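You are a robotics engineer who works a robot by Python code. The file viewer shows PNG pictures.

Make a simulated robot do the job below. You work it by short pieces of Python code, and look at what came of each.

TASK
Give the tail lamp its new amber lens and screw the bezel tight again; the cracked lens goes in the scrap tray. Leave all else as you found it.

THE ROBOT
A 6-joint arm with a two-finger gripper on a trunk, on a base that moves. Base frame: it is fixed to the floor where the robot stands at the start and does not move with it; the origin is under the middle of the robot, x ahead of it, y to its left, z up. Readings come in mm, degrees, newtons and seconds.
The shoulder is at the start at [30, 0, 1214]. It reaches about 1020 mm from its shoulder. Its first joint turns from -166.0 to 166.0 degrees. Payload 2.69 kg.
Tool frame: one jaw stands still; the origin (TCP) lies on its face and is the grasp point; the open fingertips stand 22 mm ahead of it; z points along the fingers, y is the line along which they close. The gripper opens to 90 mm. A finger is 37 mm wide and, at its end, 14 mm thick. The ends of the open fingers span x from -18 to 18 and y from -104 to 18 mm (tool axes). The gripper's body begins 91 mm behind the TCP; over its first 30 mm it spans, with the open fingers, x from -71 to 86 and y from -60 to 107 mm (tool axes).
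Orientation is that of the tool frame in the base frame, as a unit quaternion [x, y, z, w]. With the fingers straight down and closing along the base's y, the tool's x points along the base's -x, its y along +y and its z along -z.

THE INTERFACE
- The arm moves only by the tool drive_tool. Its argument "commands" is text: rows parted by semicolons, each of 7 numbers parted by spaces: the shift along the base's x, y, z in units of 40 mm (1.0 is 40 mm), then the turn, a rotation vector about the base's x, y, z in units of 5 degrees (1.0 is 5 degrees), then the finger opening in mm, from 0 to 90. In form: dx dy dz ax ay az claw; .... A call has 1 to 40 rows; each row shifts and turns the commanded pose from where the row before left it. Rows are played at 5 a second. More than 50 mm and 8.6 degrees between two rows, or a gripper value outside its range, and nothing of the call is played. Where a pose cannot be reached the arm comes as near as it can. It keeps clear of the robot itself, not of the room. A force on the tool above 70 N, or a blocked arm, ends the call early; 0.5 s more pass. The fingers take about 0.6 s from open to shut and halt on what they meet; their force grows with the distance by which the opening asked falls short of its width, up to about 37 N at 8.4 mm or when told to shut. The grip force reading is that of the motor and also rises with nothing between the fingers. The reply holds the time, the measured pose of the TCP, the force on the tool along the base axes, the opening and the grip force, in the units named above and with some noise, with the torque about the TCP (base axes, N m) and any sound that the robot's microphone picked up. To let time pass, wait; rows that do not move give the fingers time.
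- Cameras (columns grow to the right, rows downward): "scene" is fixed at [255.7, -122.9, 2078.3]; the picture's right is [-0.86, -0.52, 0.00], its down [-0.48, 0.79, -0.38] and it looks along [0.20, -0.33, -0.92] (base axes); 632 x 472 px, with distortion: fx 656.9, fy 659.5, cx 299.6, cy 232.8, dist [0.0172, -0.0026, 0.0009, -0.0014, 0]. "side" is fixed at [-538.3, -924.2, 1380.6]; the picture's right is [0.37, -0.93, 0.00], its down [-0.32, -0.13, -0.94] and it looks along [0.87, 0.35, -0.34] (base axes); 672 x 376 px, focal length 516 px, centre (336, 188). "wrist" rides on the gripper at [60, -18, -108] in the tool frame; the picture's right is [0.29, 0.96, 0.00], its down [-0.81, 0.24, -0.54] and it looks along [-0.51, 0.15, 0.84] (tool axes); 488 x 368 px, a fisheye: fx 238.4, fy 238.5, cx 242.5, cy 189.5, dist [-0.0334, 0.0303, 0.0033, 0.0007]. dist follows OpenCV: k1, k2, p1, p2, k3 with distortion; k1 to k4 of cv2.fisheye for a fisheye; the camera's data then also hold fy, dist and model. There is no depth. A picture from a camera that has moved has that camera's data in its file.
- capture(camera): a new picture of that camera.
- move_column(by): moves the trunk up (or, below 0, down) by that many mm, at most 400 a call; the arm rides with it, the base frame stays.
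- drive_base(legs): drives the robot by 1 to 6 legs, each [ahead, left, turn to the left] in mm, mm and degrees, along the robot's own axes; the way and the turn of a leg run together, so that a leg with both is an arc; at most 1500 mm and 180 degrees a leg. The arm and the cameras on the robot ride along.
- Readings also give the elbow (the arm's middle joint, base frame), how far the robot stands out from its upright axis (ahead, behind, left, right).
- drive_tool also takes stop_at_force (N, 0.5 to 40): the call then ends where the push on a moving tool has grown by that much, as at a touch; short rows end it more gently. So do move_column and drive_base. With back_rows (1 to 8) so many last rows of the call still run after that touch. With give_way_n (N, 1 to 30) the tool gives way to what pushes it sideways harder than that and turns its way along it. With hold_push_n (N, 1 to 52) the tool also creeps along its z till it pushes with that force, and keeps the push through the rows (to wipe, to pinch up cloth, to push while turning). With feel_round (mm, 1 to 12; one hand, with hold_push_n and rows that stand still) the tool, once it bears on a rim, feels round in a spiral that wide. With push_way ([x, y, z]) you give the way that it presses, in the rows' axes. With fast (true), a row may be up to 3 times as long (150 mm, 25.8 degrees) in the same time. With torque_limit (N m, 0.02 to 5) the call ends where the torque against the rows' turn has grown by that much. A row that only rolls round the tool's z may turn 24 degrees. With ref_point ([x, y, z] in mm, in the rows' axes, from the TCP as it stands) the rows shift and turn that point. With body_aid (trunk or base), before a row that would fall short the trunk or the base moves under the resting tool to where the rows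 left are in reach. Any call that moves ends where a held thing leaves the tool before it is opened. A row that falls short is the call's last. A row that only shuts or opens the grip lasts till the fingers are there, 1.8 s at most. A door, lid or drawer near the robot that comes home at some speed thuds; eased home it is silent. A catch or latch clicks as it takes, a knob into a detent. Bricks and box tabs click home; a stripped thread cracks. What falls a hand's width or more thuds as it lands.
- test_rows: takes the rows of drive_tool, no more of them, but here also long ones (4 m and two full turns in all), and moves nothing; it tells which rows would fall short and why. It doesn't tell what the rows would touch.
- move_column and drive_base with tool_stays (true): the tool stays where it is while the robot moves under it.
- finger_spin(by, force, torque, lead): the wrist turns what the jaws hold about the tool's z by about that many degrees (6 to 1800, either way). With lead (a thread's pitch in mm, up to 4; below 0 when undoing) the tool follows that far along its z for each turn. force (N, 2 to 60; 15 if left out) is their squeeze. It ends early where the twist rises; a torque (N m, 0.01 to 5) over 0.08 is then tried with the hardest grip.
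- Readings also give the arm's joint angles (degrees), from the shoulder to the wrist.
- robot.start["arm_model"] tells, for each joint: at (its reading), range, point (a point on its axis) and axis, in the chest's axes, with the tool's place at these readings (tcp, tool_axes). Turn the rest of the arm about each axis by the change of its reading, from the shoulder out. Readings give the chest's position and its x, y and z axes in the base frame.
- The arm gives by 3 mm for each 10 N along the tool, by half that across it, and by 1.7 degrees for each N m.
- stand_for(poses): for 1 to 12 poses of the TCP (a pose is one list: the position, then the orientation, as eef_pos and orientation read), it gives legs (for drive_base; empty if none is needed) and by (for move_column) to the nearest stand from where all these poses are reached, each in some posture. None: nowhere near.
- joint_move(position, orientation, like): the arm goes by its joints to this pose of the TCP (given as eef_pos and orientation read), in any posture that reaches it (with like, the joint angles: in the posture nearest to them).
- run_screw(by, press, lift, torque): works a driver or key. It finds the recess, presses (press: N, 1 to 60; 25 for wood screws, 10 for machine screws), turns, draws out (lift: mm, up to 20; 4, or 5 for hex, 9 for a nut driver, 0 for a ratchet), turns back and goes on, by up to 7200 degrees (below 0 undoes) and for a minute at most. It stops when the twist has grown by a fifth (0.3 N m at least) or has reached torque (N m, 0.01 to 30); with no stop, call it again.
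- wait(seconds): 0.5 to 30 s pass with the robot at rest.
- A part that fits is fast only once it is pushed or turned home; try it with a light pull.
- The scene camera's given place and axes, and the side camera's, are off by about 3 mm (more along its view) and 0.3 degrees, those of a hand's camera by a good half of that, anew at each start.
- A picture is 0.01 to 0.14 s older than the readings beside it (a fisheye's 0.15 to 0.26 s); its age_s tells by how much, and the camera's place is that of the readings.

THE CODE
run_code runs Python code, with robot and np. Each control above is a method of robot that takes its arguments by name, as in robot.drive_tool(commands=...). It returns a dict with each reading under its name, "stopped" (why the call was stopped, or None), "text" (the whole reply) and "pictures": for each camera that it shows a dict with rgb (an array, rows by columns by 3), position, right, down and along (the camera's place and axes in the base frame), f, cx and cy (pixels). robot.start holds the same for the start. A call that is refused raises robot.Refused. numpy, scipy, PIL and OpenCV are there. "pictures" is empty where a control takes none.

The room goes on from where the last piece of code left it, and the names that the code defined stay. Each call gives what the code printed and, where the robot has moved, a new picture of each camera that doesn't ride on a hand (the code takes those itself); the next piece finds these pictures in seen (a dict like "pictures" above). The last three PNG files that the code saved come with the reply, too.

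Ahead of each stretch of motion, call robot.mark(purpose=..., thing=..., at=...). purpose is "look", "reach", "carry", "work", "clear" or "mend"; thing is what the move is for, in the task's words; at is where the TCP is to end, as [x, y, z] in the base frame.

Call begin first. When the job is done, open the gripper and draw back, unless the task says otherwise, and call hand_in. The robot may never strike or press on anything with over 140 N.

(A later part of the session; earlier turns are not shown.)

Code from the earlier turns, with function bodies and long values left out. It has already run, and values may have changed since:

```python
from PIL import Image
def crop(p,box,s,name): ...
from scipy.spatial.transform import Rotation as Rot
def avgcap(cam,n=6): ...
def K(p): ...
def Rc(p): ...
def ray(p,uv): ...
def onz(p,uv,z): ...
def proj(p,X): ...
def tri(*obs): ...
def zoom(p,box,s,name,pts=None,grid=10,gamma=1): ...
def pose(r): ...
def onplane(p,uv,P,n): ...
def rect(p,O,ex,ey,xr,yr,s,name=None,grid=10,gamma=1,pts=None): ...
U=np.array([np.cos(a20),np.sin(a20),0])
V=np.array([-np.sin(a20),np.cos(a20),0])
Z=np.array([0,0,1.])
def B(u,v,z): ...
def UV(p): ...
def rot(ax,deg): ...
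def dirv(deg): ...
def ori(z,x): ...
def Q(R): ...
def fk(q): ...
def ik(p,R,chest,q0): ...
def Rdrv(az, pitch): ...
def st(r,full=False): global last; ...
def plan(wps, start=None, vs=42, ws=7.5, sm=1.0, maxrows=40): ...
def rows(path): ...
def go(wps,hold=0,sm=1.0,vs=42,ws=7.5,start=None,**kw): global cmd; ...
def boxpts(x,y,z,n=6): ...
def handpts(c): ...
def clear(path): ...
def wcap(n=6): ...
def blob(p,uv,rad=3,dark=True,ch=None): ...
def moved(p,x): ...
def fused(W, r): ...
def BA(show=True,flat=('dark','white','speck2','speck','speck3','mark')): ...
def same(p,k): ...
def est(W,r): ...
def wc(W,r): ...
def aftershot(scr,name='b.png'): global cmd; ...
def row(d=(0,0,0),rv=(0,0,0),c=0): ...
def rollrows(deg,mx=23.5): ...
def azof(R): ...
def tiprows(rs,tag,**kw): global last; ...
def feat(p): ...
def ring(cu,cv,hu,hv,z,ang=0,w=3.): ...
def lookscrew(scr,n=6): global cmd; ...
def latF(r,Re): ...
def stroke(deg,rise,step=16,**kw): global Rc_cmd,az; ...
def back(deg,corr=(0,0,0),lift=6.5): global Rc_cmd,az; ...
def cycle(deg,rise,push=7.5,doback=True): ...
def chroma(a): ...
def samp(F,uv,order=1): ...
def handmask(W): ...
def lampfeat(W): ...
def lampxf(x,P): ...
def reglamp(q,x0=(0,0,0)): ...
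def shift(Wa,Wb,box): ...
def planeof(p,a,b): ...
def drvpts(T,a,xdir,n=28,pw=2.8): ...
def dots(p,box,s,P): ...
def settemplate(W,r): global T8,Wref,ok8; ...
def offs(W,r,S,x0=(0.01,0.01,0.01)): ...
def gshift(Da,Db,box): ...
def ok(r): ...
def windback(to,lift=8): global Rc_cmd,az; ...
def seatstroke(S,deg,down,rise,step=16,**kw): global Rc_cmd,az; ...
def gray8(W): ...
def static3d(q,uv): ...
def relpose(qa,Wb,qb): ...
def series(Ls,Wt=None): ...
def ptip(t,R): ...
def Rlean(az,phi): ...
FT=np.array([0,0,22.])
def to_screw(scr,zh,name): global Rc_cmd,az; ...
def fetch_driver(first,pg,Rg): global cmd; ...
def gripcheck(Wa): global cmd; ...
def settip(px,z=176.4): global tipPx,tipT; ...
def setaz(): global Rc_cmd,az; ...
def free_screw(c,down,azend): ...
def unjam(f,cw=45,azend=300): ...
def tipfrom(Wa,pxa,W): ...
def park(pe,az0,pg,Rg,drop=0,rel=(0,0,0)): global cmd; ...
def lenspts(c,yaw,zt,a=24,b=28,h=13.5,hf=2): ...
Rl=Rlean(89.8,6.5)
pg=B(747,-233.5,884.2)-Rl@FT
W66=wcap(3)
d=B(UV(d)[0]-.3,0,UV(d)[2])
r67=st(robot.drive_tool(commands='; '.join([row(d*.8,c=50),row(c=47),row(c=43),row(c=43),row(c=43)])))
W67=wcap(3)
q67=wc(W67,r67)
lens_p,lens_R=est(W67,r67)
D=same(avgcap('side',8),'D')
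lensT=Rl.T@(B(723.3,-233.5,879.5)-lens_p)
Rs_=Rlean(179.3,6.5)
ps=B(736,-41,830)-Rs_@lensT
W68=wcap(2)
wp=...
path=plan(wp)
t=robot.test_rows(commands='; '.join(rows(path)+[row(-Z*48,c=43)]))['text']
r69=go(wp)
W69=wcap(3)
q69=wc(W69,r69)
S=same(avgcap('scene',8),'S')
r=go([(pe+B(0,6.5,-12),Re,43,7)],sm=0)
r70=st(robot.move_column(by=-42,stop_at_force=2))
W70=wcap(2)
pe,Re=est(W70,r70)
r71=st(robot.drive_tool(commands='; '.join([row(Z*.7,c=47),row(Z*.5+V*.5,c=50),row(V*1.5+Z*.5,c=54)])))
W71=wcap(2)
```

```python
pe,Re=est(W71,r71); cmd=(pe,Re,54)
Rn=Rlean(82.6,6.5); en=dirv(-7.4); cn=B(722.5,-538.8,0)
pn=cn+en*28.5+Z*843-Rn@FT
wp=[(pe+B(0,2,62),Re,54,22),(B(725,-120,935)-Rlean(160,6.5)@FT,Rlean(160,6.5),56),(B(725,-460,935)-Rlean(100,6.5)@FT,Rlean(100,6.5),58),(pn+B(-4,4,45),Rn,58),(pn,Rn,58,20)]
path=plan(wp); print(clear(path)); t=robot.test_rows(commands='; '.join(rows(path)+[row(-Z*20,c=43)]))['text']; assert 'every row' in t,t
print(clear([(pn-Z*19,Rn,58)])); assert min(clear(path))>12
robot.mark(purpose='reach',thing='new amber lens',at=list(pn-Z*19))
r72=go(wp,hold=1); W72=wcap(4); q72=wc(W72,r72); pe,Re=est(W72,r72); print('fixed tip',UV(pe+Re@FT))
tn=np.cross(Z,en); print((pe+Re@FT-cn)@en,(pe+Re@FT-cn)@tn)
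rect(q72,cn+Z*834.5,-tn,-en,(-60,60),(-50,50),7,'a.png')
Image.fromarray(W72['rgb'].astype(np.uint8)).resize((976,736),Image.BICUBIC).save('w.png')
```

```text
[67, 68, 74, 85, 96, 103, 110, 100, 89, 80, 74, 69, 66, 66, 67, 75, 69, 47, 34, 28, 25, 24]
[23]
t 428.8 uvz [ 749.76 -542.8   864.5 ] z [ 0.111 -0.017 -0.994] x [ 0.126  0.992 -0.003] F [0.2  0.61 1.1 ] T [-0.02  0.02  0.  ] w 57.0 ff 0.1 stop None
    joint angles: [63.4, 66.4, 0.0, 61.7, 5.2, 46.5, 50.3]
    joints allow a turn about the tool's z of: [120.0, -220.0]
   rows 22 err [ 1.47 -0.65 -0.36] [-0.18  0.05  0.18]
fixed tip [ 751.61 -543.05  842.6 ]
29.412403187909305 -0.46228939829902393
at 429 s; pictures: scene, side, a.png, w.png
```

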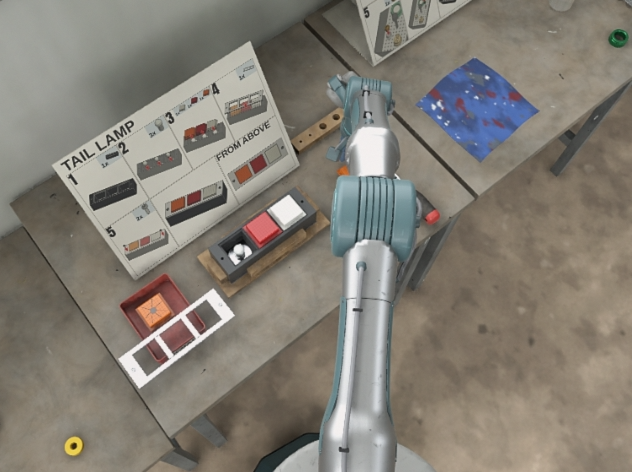

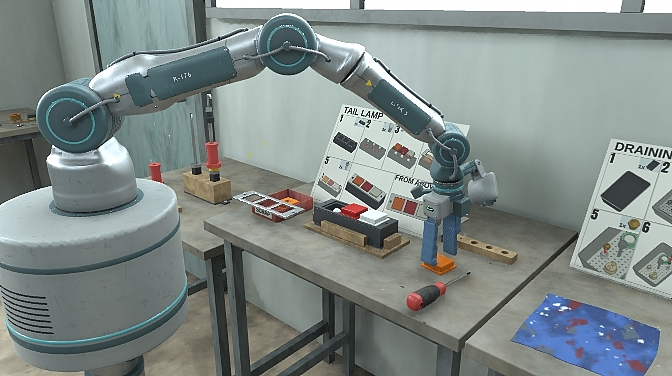

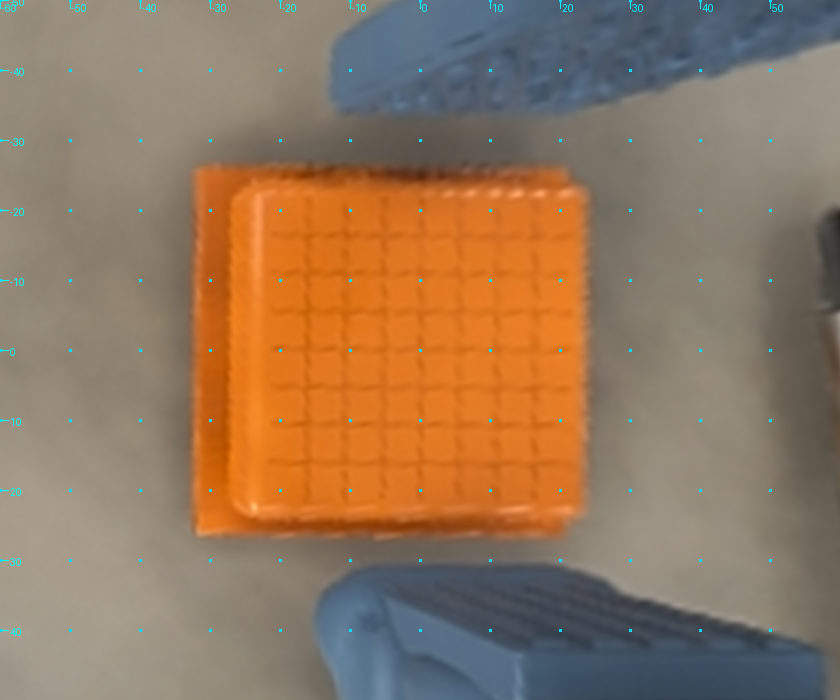

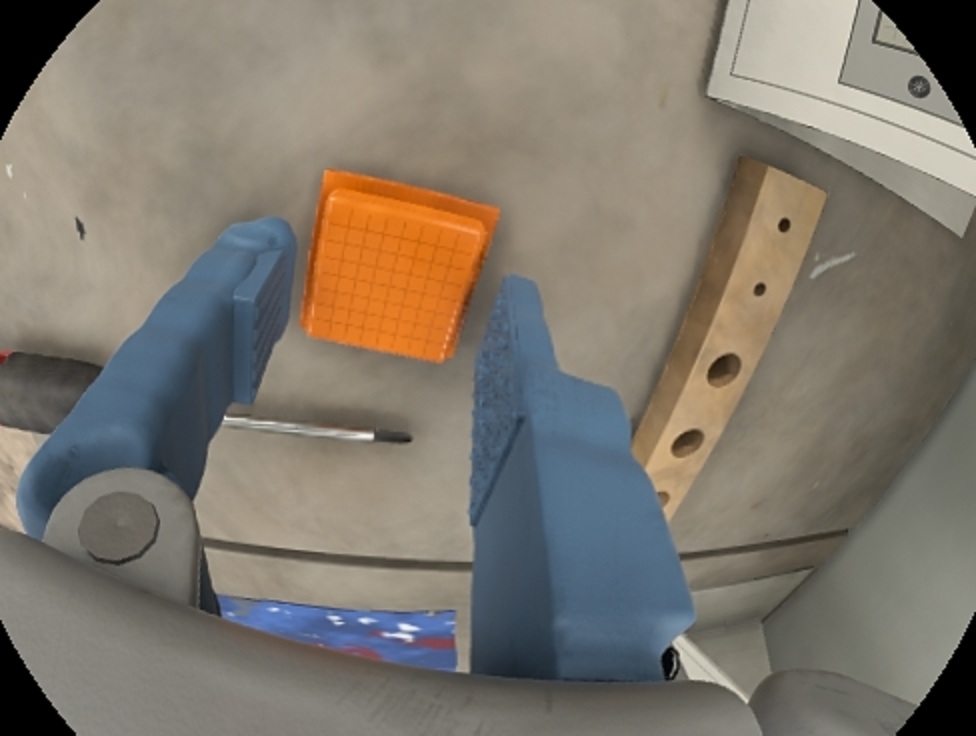

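```python
cmd=(pe,Re,58)
pg=cn+en*24.3+Z*824.7-Rn@FT
r=go([(pg+en*1.8+Z*7,Rn,58,6),(pg,Rn,54,3)],sm=.5,hold=1)
W=wcap(3); pe,Re=est(W,r); print('fixed tip',UV(pe+Re@FT),(pe+Re@FT-cn)@en)
d=pg-pe; d=en*(d@en)+Z*d[2]; assert np.linalg.norm(d)<4 and np.linalg.norm(r['contact_force'])<6
r73=st(robot.drive_tool(commands='; '.join([row(d*.8,c=50),row(c=47),row(c=43),row(c=43),row(c=43)])))
W73=wcap(3); q73=wc(W73,r73); pe,Re=est(W73,r73); print('fixed tip',UV(pe+Re@FT),(pe+Re@FT-cn)@en)
zoom(W68,(140,80,280,215),5,'a.png',grid=20); A=np.array(Image.open('a.png')); zoom(W73,(140,80,280,215),5,'a.png',grid=20); Image.fromarray(np.hstack([A,np.array(Image.open('a.png'))])).save('a.png')
S=same(avgcap('scene',8),'S'); rect(S,B(0,0,882.5),-V,-U,(170,420),(-775,-670),4.9,'s.png')
rect(S,B(0,0,860),-V,-U,(-90,170),(-790,-600),4.5,'d.png')
```

```text
t 430.3 uvz [ 744.17 -541.75  846.4 ] z [ 0.11  -0.017 -0.994] x [ 0.133  0.991 -0.002] F [-0.07 -0.98  0.2 ] T [ 0.05  0.01 -0.01] w 53.8 ff 0.0 stop None
    joint angles: [63.6, 67.7, 0.0, 62.0, 5.2, 45.0, 50.5]
    joints allow a turn about the tool's z of: [120.0, -220.0]
   rows 7 err [ 0.04 -0.14 -0.16] [-0.09  0.14 -0.23]
fixed tip [ 746.41 -542.09  824.21] 24.13912964418332
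t 431.9 uvz [ 743.44 -541.8   846.9 ] z [ 0.104 -0.014 -0.995] x [ 0.133  0.991 -0.   ] F [-0.45  0.37  2.  ] T [ 0.01  0.13 -0.02] w 47.3 ff 16.1 stop None
    mean force: [-0.24, 0.16, 1.92]
    joint angles: [63.6, 67.7, 0.0, 61.8, 5.0, 45.5, 50.7]
    joints allow a turn about the tool's z of: [120.0, -220.0]
fixed tip [ 745.42 -541.59  825.06] 23.085285333595706
at 432 s; pictures: scene, side, a.png, s.png, d.png
```

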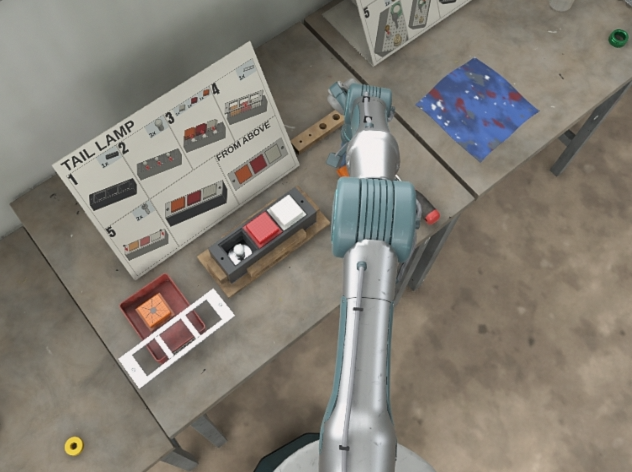

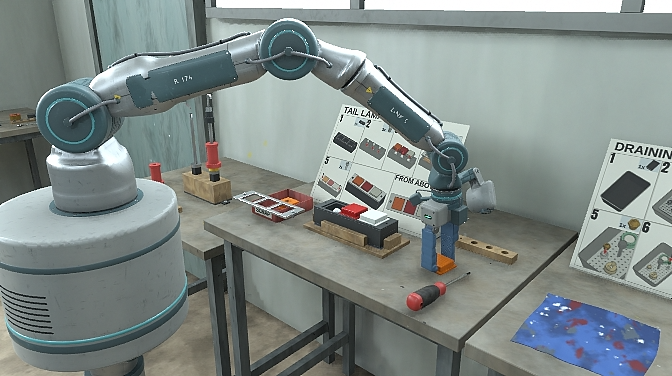

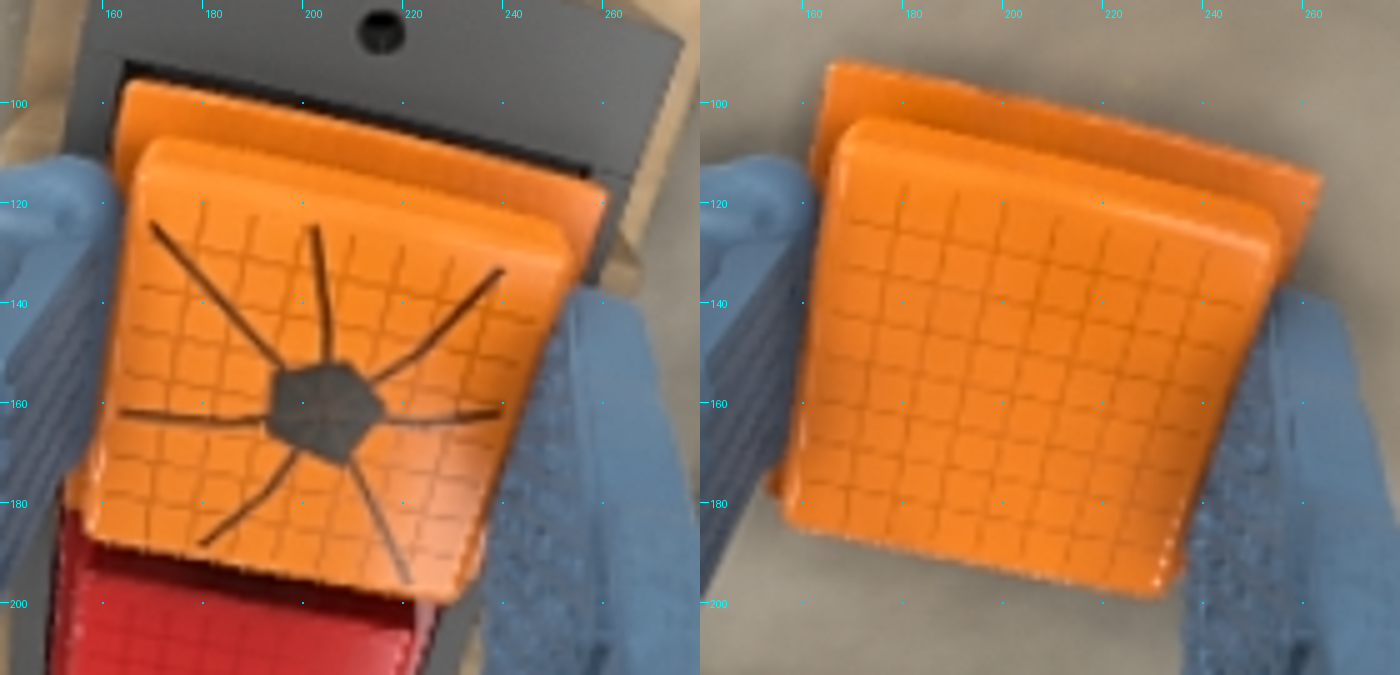

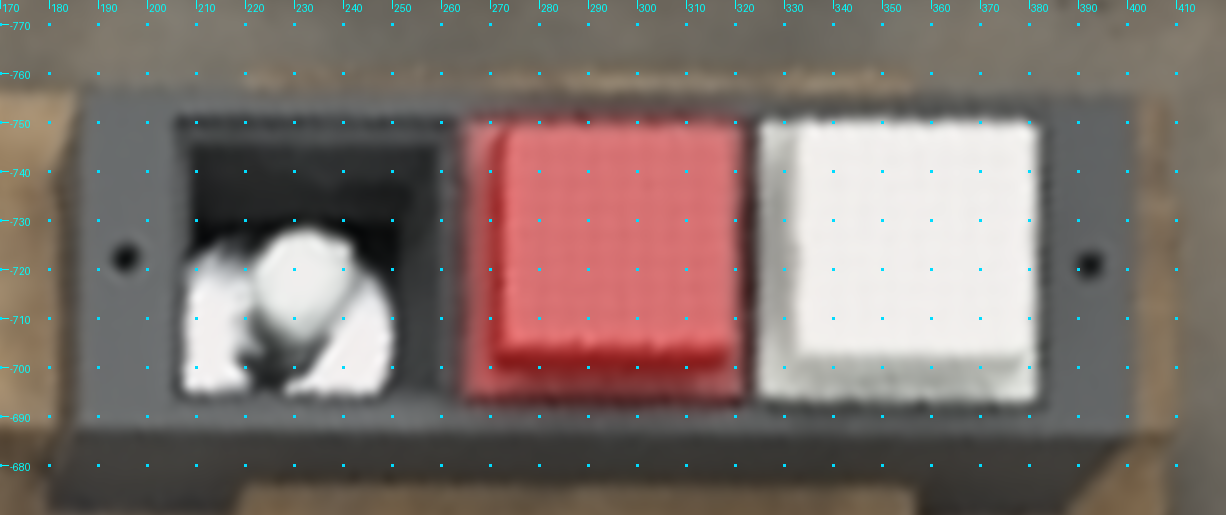

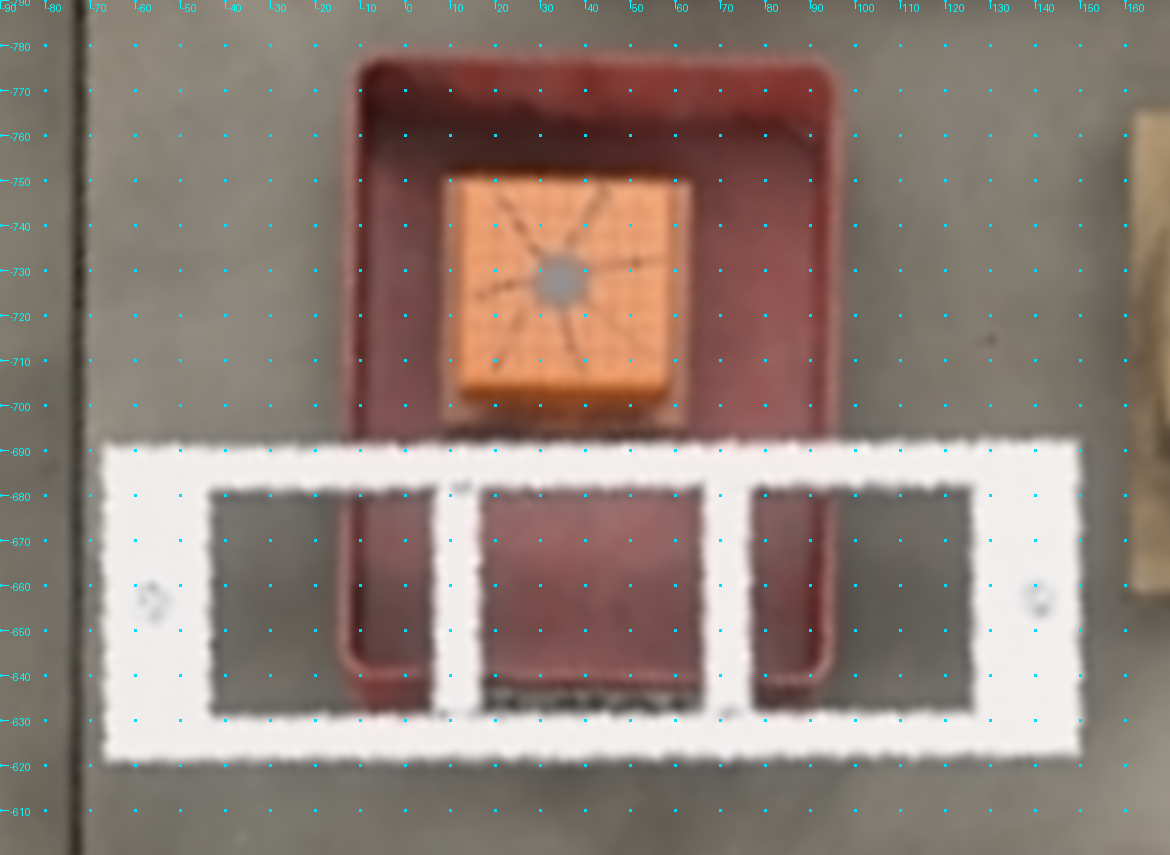

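```python
lensT2=Re.T@(cn-en*.3+Z*819.5-pe); Rq=Rot.from_rotvec(np.radians(7.1)*Z).as_matrix()@Re
cmd=(pe,Re,43); pq_=B(723.1,-233.5,887)-Rq@lensT2
wp=[(pe+B(-3,0,20),Re,43,12),(pe+B(-14,25,88),Re,43),(pq_+B(-8,-22,30),Rq,43),(pq_+Z*16,Rq,43,22),(pq_,Rq,43,11)]
path=plan(wp); print(clear(path)); print([tuple(UV(p+R@lensT2).round()[1:]) for p,R,c in path]); t=robot.test_rows(commands='; '.join(rows(path)))['text']; assert 'every row' in t,t
robot.mark(purpose='carry',thing='new amber lens',at=list(pq_-Z*7.5))
r74=go(wp,hold=1); W74=wcap(4); q74=wc(W74,r74); pe,Re=est(W74,r74); print('lens',UV(pe+Re@lensT2))
zoom(W67,(130,50,290,225),4.5,'a.png',grid=20); A=np.array(Image.open('a.png')); zoom(W74,(130,50,290,225),4.5,'a.png',grid=20); Image.fromarray(np.hstack([A,np.array(Image.open('a.png'))])).save('a.png')
rect(q74,B(0,0,882.5),-V,-U,(180,340),(-770,-675),7,'s.png',gamma=.7)
rect(q74,B(0,0,(pe+Re@lensT2)[2]+3),-V,-U,(180,340),(-770,-675),7,'d.png',gamma=.7)
```

```text
[23, 23, 24, 27, 42, 56, 57, 58, 58, 59, 60, 60, 52, 44, 40, 39]
[(np.float64(-539.0), np.float64(820.0)), (np.float64(-539.0), np.float64(821.0)), (np.float64(-539.0), np.float64(830.0)), (np.float64(-535.0), np.float64(849.0)), (np.float64(-522.0), np.float64(884.0)), (np.float64(-498.0), np.float64(907.0)), (np.float64(-459.0), np.float64(910.0)), (np.float64(-420.0), np.float64(911.0)), (np.float64(-380.0), np.float64(912.0)), (np.float64(-340.0), np.float64(914.0)), (np.float64(-301.0), np.float64(915.0)), (np.float64(-263.0), np.float64(916.0)), (np.float64(-241.0), np.float64(908.0)), (np.float64(-234.0), np.float64(897.0)), (np.float64(-234.0), np.float64(888.0)), (np.float64(-234.0), np.float64(887.0))]
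t 435.2 uvz [ 744.44 -235.49  912.5 ] z [ 0.107 -0.    -0.994] x [0.011 1.    0.001] F [-0.21 -0.29  0.1 ] T [-0.01 -0.01  0.03] w 47.3 ff 16.3 stop None
    joint angles: [39.8, 43.2, 0.0, 104.2, 4.8, 26.7, 66.6]
    joints allow a turn about the tool's z of: [100.0, -240.0]
   rows 16 err [ 0.25 -2.1  -1.94] [ 0.11 -0.17 -0.05]
lens [ 724.16 -234.74  884.82]
at 435 s; pictures: scene, side, a.png, s.png, d.png
```

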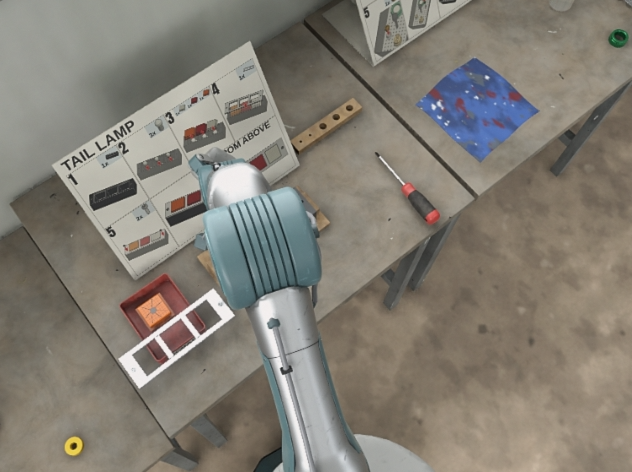

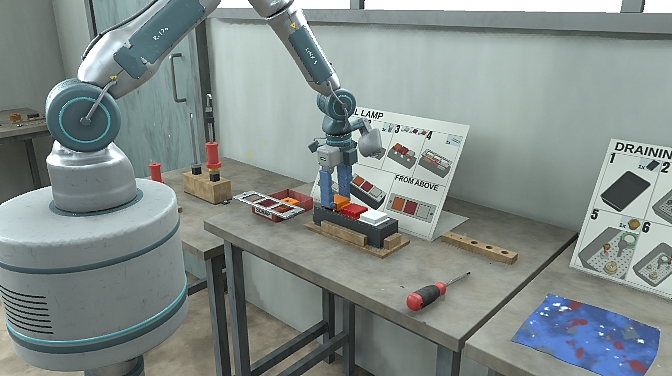

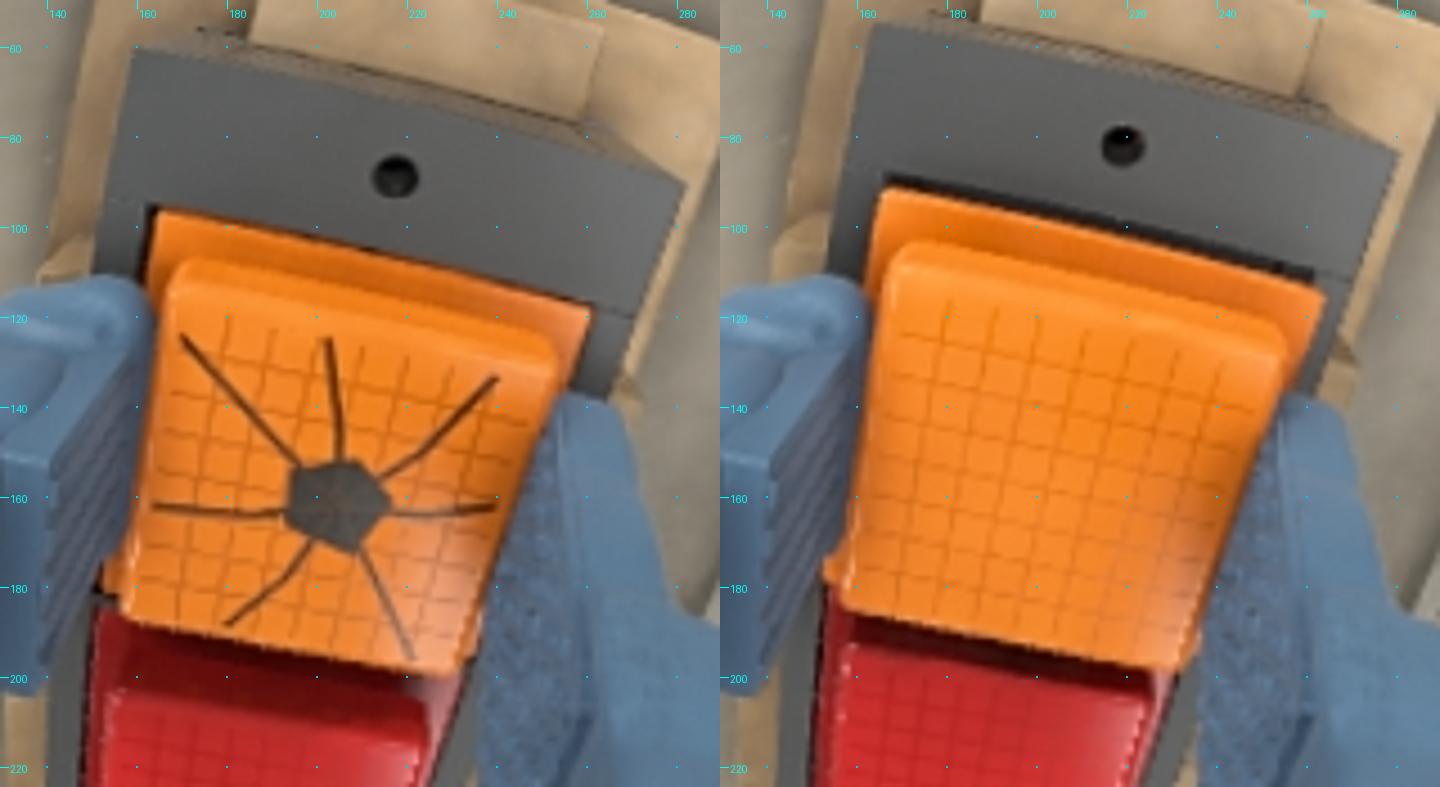

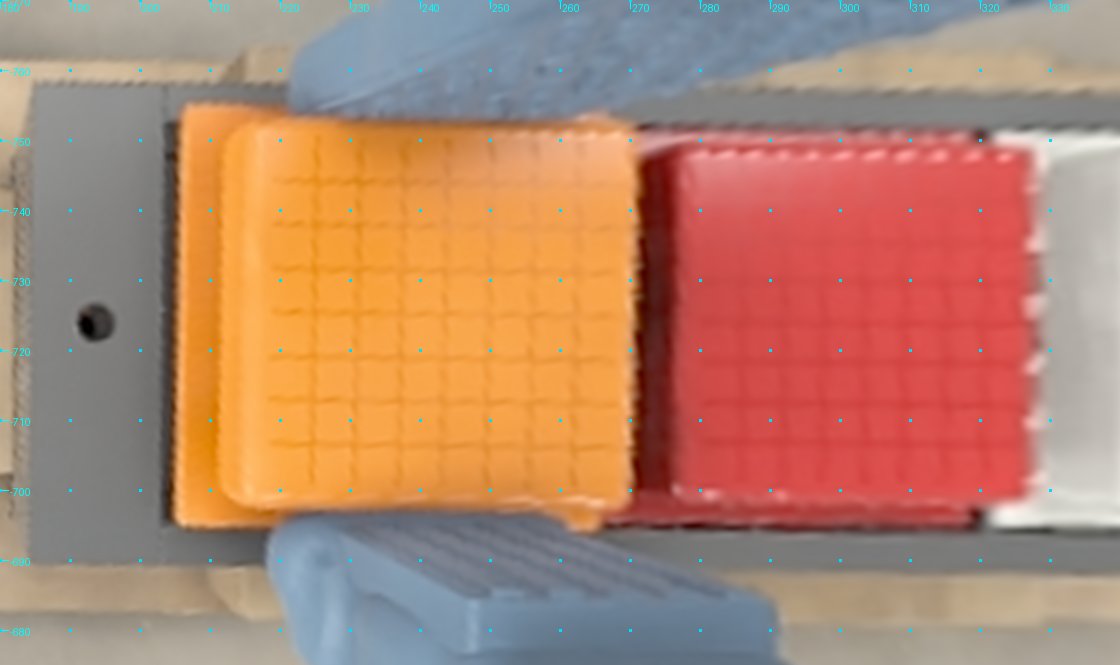

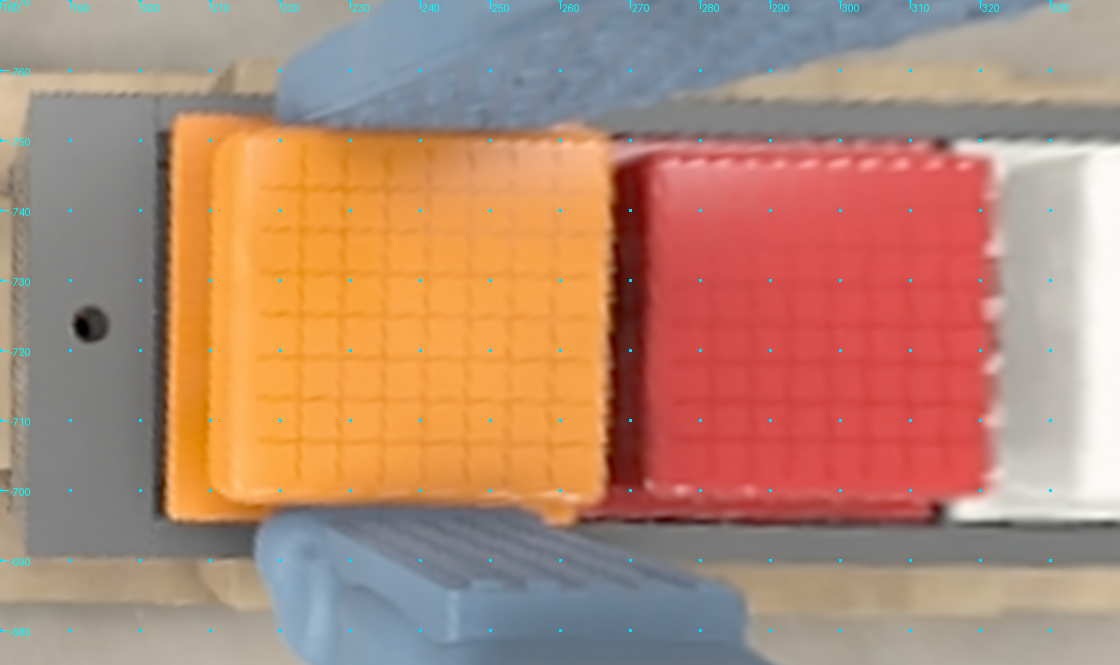

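```python
lensT2=Re.T@(B(724.2,-232.3,887.1)-pe)
r75=st(robot.drive_tool(commands='; '.join([row(B(-.5,.1,-1.5),Z*.55,43)]+[row(-Z*1.5,c=43)]*5+[row(c=43)]),ref_point=[float(x) for x in Re@lensT2],stop_at_force=3))
W75=wcap(4); q75=wc(W75,r75); pe,Re=est(W75,r75); print('lens',UV(pe+Re@lensT2))
zoom(W67,(130,50,290,225),4.5,'a.png',grid=20); A=np.array(Image.open('a.png')); zoom(W75,(130,50,290,225),4.5,'a.png',grid=20); Image.fromarray(np.hstack([A,np.array(Image.open('a.png'))])).save('a.png')
rect(q75,B(0,0,882.5),-V,-U,(180,340),(-770,-675),7,'s.png',gamma=.7)
D=same(avgcap('side',8),'D'); zoom(D,(305,180,375,225),14,'d.png',grid=0)
```

```text
t 437.3 uvz [ 744.65 -234.03  905.6 ] z [ 0.107  0.    -0.994] x [0.004 1.    0.001] F [ 0.05 -1.9  -0.5 ] T [-0.   -0.02  0.03] w 47.3 ff 16.2 stop stopped in row 7: the force on the tool changed by as much as was asked; the commanded pose now lies on the row's line, as far along as the tool got
    joint angles: [39.8, 44.0, 0.0, 104.1, 4.8, 26.2, 66.0]
    joints allow a turn about the tool's z of: [100.0, -240.0]
    stopped in row 7: the force on the tool changed by as much as was asked; the commanded pose now lies on the row's line, as far along as the tool got
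lens [ 724.18 -232.05  880.13]
at 437 s; pictures: scene, side, a.png, s.png, d.png
```

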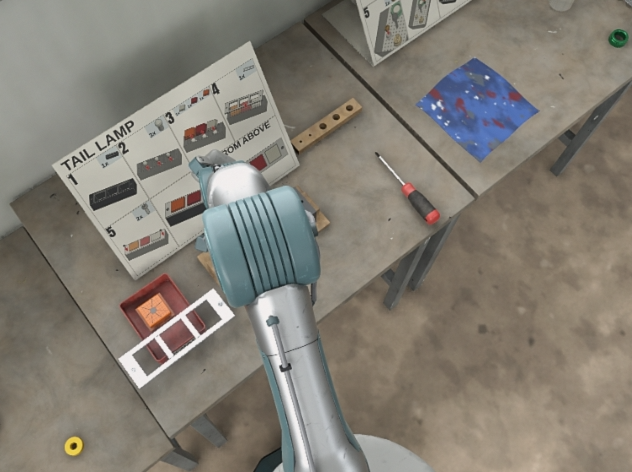

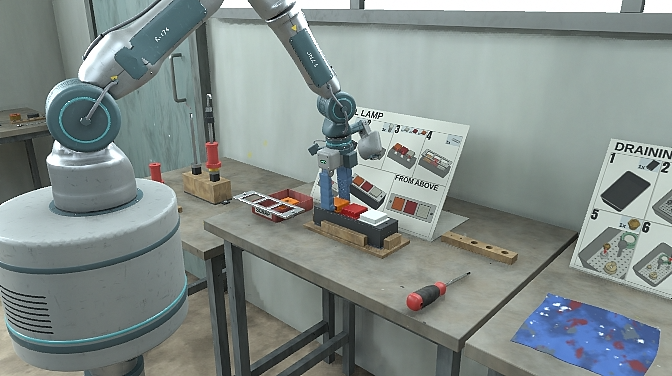

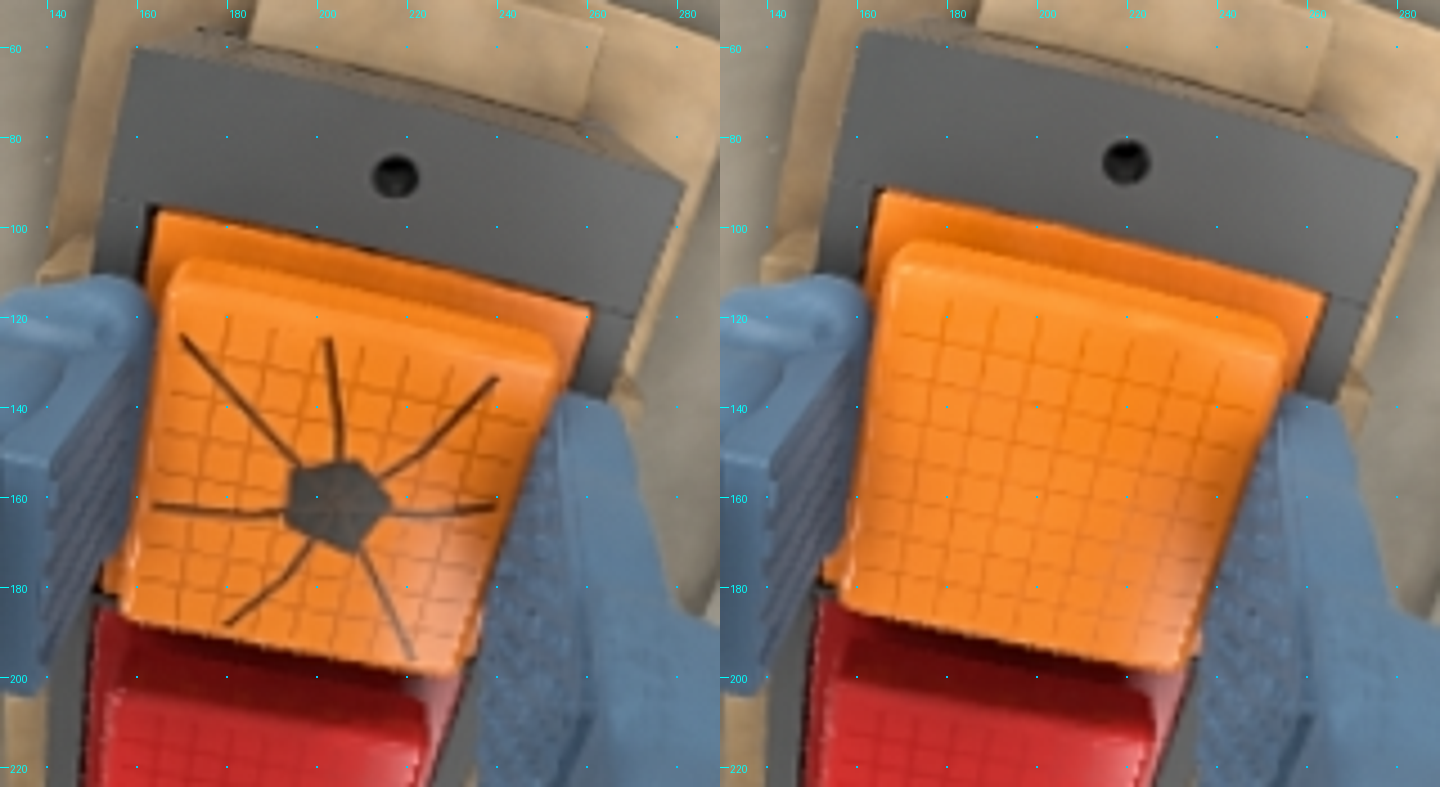

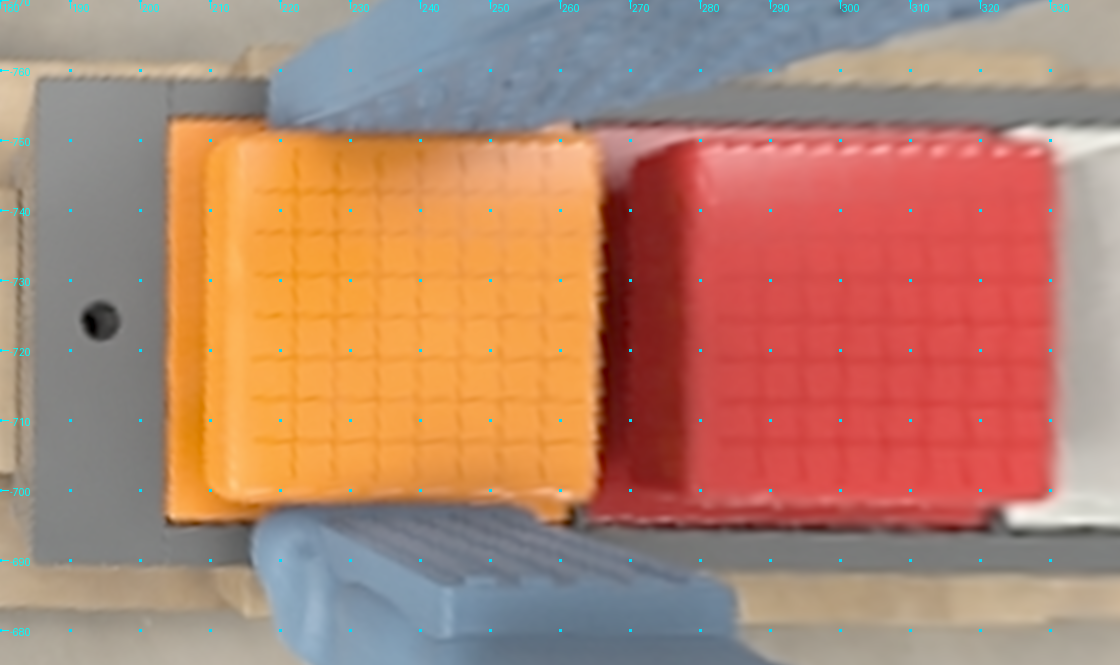

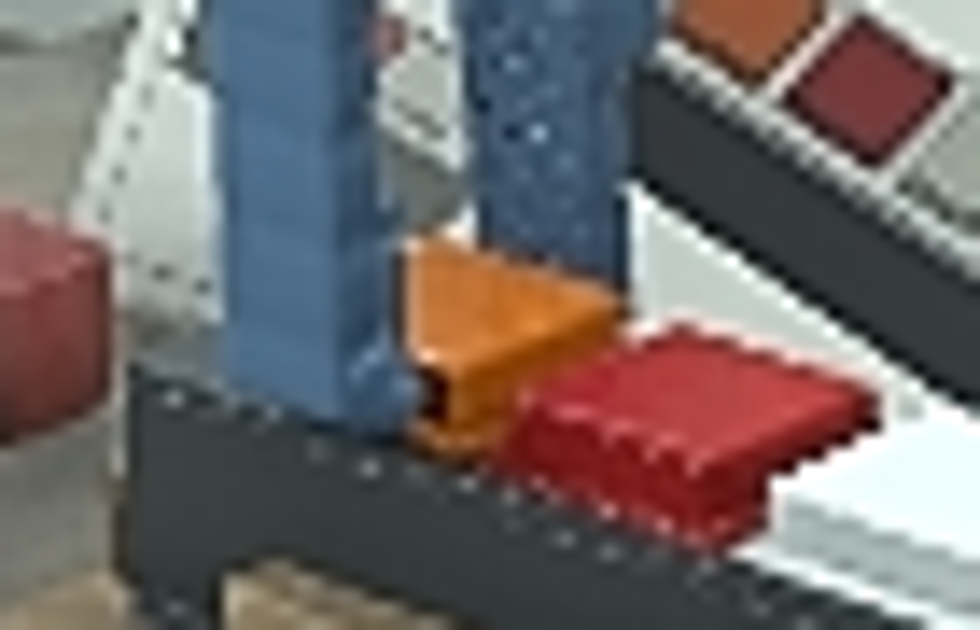

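```python
robot.mark(purpose='work',thing='new amber lens',at=list(pe-Z*1.5))
r=st(robot.drive_tool(commands='; '.join([row(B(-.2,-.5,-1),c=43),row(-Z*1.3,c=43)])))
W=wcap(2); pe,Re=est(W,r); print('lens',UV(pe+Re@lensT2))
robot.mark(purpose='clear',thing='new amber lens',at=list(pe+Z*30))
r76=st(robot.drive_tool(commands='; '.join([row(Z*.5,c=47.5),row(Z*.7+U*.5,c=51),row(U*1.5+Z*1,c=56)])))
W76=wcap(4); q76=wc(W76,r76); pe,Re=est(W76,r76)
rect(q76,B(0,0,894.5),-V,-U,(170,330),(-775,-670),7,'a.png',gamma=1)
D=same(avgcap('side',8),'D'); zoom(D,(305,180,375,225),14,'d.png',grid=0)
```

```text
t 437.9 uvz [ 744.5  -235.36  905.2 ] z [ 0.103  0.001 -0.995] x [0.002 1.    0.001] F [-0.4   0.81  4.1 ] T [-0.04  0.25 -0.01] w 47.3 ff 16.4 stop None
    joint angles: [39.8, 44.0, 0.0, 104.0, 4.8, 26.3, 66.1]
    joints allow a turn about the tool's z of: [100.0, -240.0]
lens [ 722.96 -232.89  880.27]
t 439.4 uvz [ 744.44 -234.32  904.7 ] z [ 0.105 -0.003 -0.994] x [ 0.004  1.    -0.003] F [0.09 0.35 1.3 ] T [-0.03  0.06  0.03] w 55.7 ff 0.7 stop None
    joint angles: [39.7, 44.2, 0.0, 103.9, 4.4, 26.1, 66.5]
    joints allow a turn about the tool's z of: [100.0, -240.0]
at 439 s; pictures: scene, side, a.png, d.png
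```

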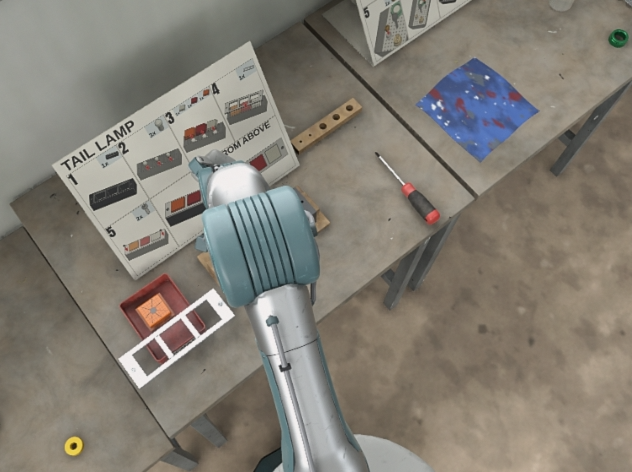

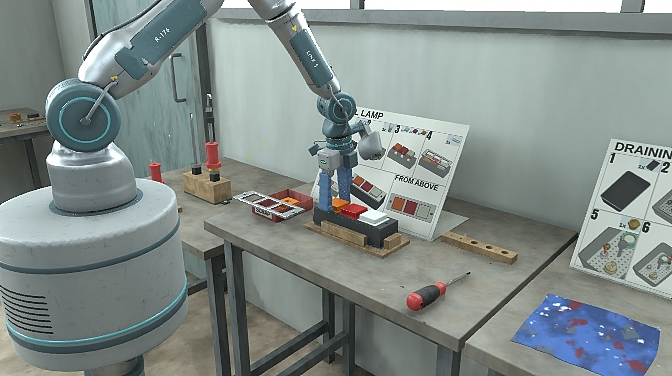

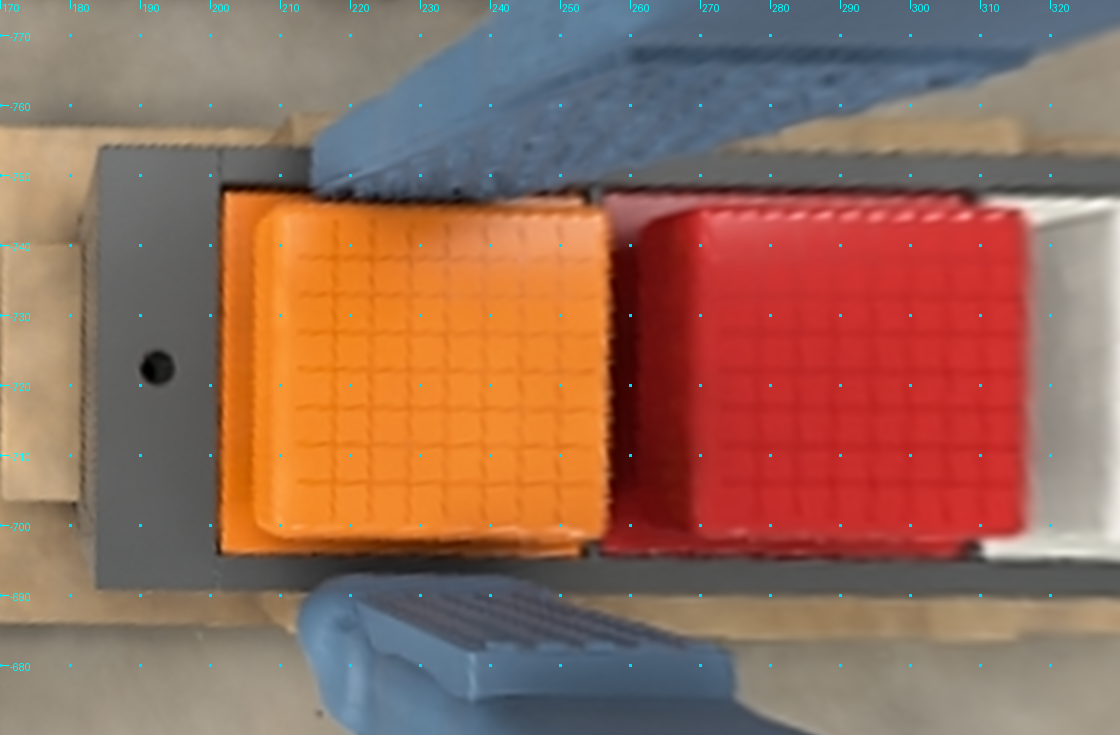

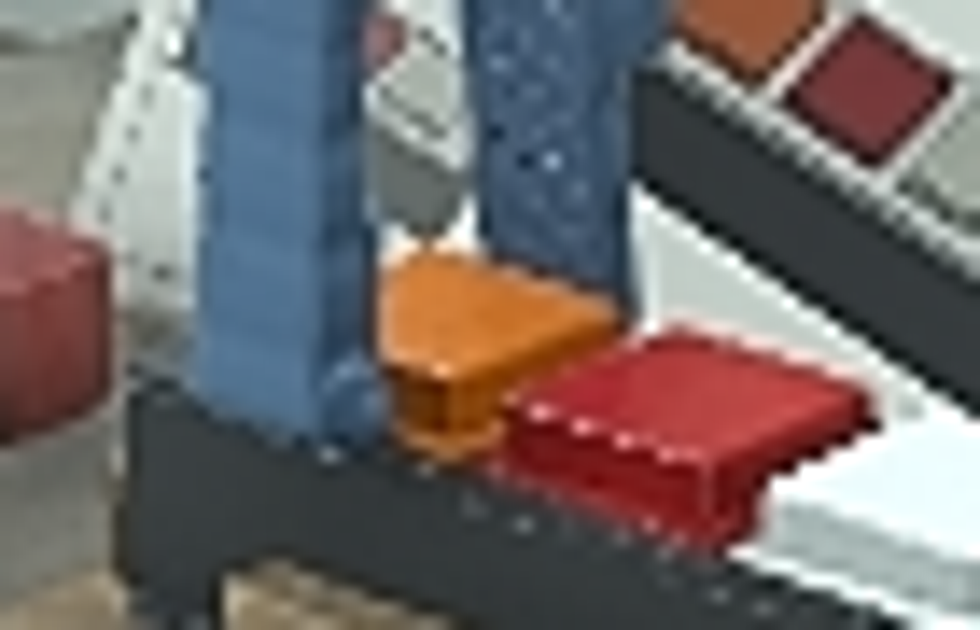

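```python
cmd=(pe,Re,56)
Rt=Rlean(90.3,11.2); pt=B(697,-41.5,874)-Rt@FT
wp=[(pe+B(2.5,0,5),Re,57,4),(pe+B(3,0,26),Re,60,14),(pt+B(10,-40,48),Rt,84),(pt+Z*18,Rt,84,28),(pt,Rt,84,14)]
path=plan(wp); print(clear(path)); t=robot.test_rows(commands='; '.join(rows(path)+[row(B(-5,0,-20),c=70)]))['text']; assert 'every row' in t,t
robot.mark(purpose='reach',thing='bezel',at=list(pt-Z*17))
r77=go(wp,hold=1); W77=wcap(4); q77=wc(W77,r77); pe,Re=est(W77,r77); print('fixed tip',UV(pe+Re@FT))
rect(q77,B(0,0,861),-V,-U,(-85,165),(-715,-605),4.9,'a.png',gamma=1.3)
S77=same(avgcap('scene',10),'S'); rect(S77,B(0,0,882.5),-V,-U,(170,420),(-775,-670),4.9,'s.png')
D77=same(avgcap('side',8),'D'); zoom(D77,(300,185,420,265),9,'d.png',grid=0)
```

```text
[34, 34, 35, 38, 46, 61, 77, 92, 103, 101, 97, 91, 90]
t 442.1 uvz [694.05 -43.55 897.3 ] z [ 0.193  0.009 -0.981] x [-0.009  1.     0.007] F [0.32 0.01 0.5 ] T [-0.03 -0.    0.  ] w 83.7 ff 0.1 stop None
    joint angles: [19.3, 37.7, 0.0, 123.3, 2.2, 7.8, 87.9]
    joints allow a turn about the tool's z of: [80.0, -260.0]
   rows 13 err [ 1.32 -2.02  1.72] [0.43 0.08 0.19]
fixed tip [698.25 -42.61 875.43]
at 442 s; pictures: scene, side, a.png, s.png, d.png
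```

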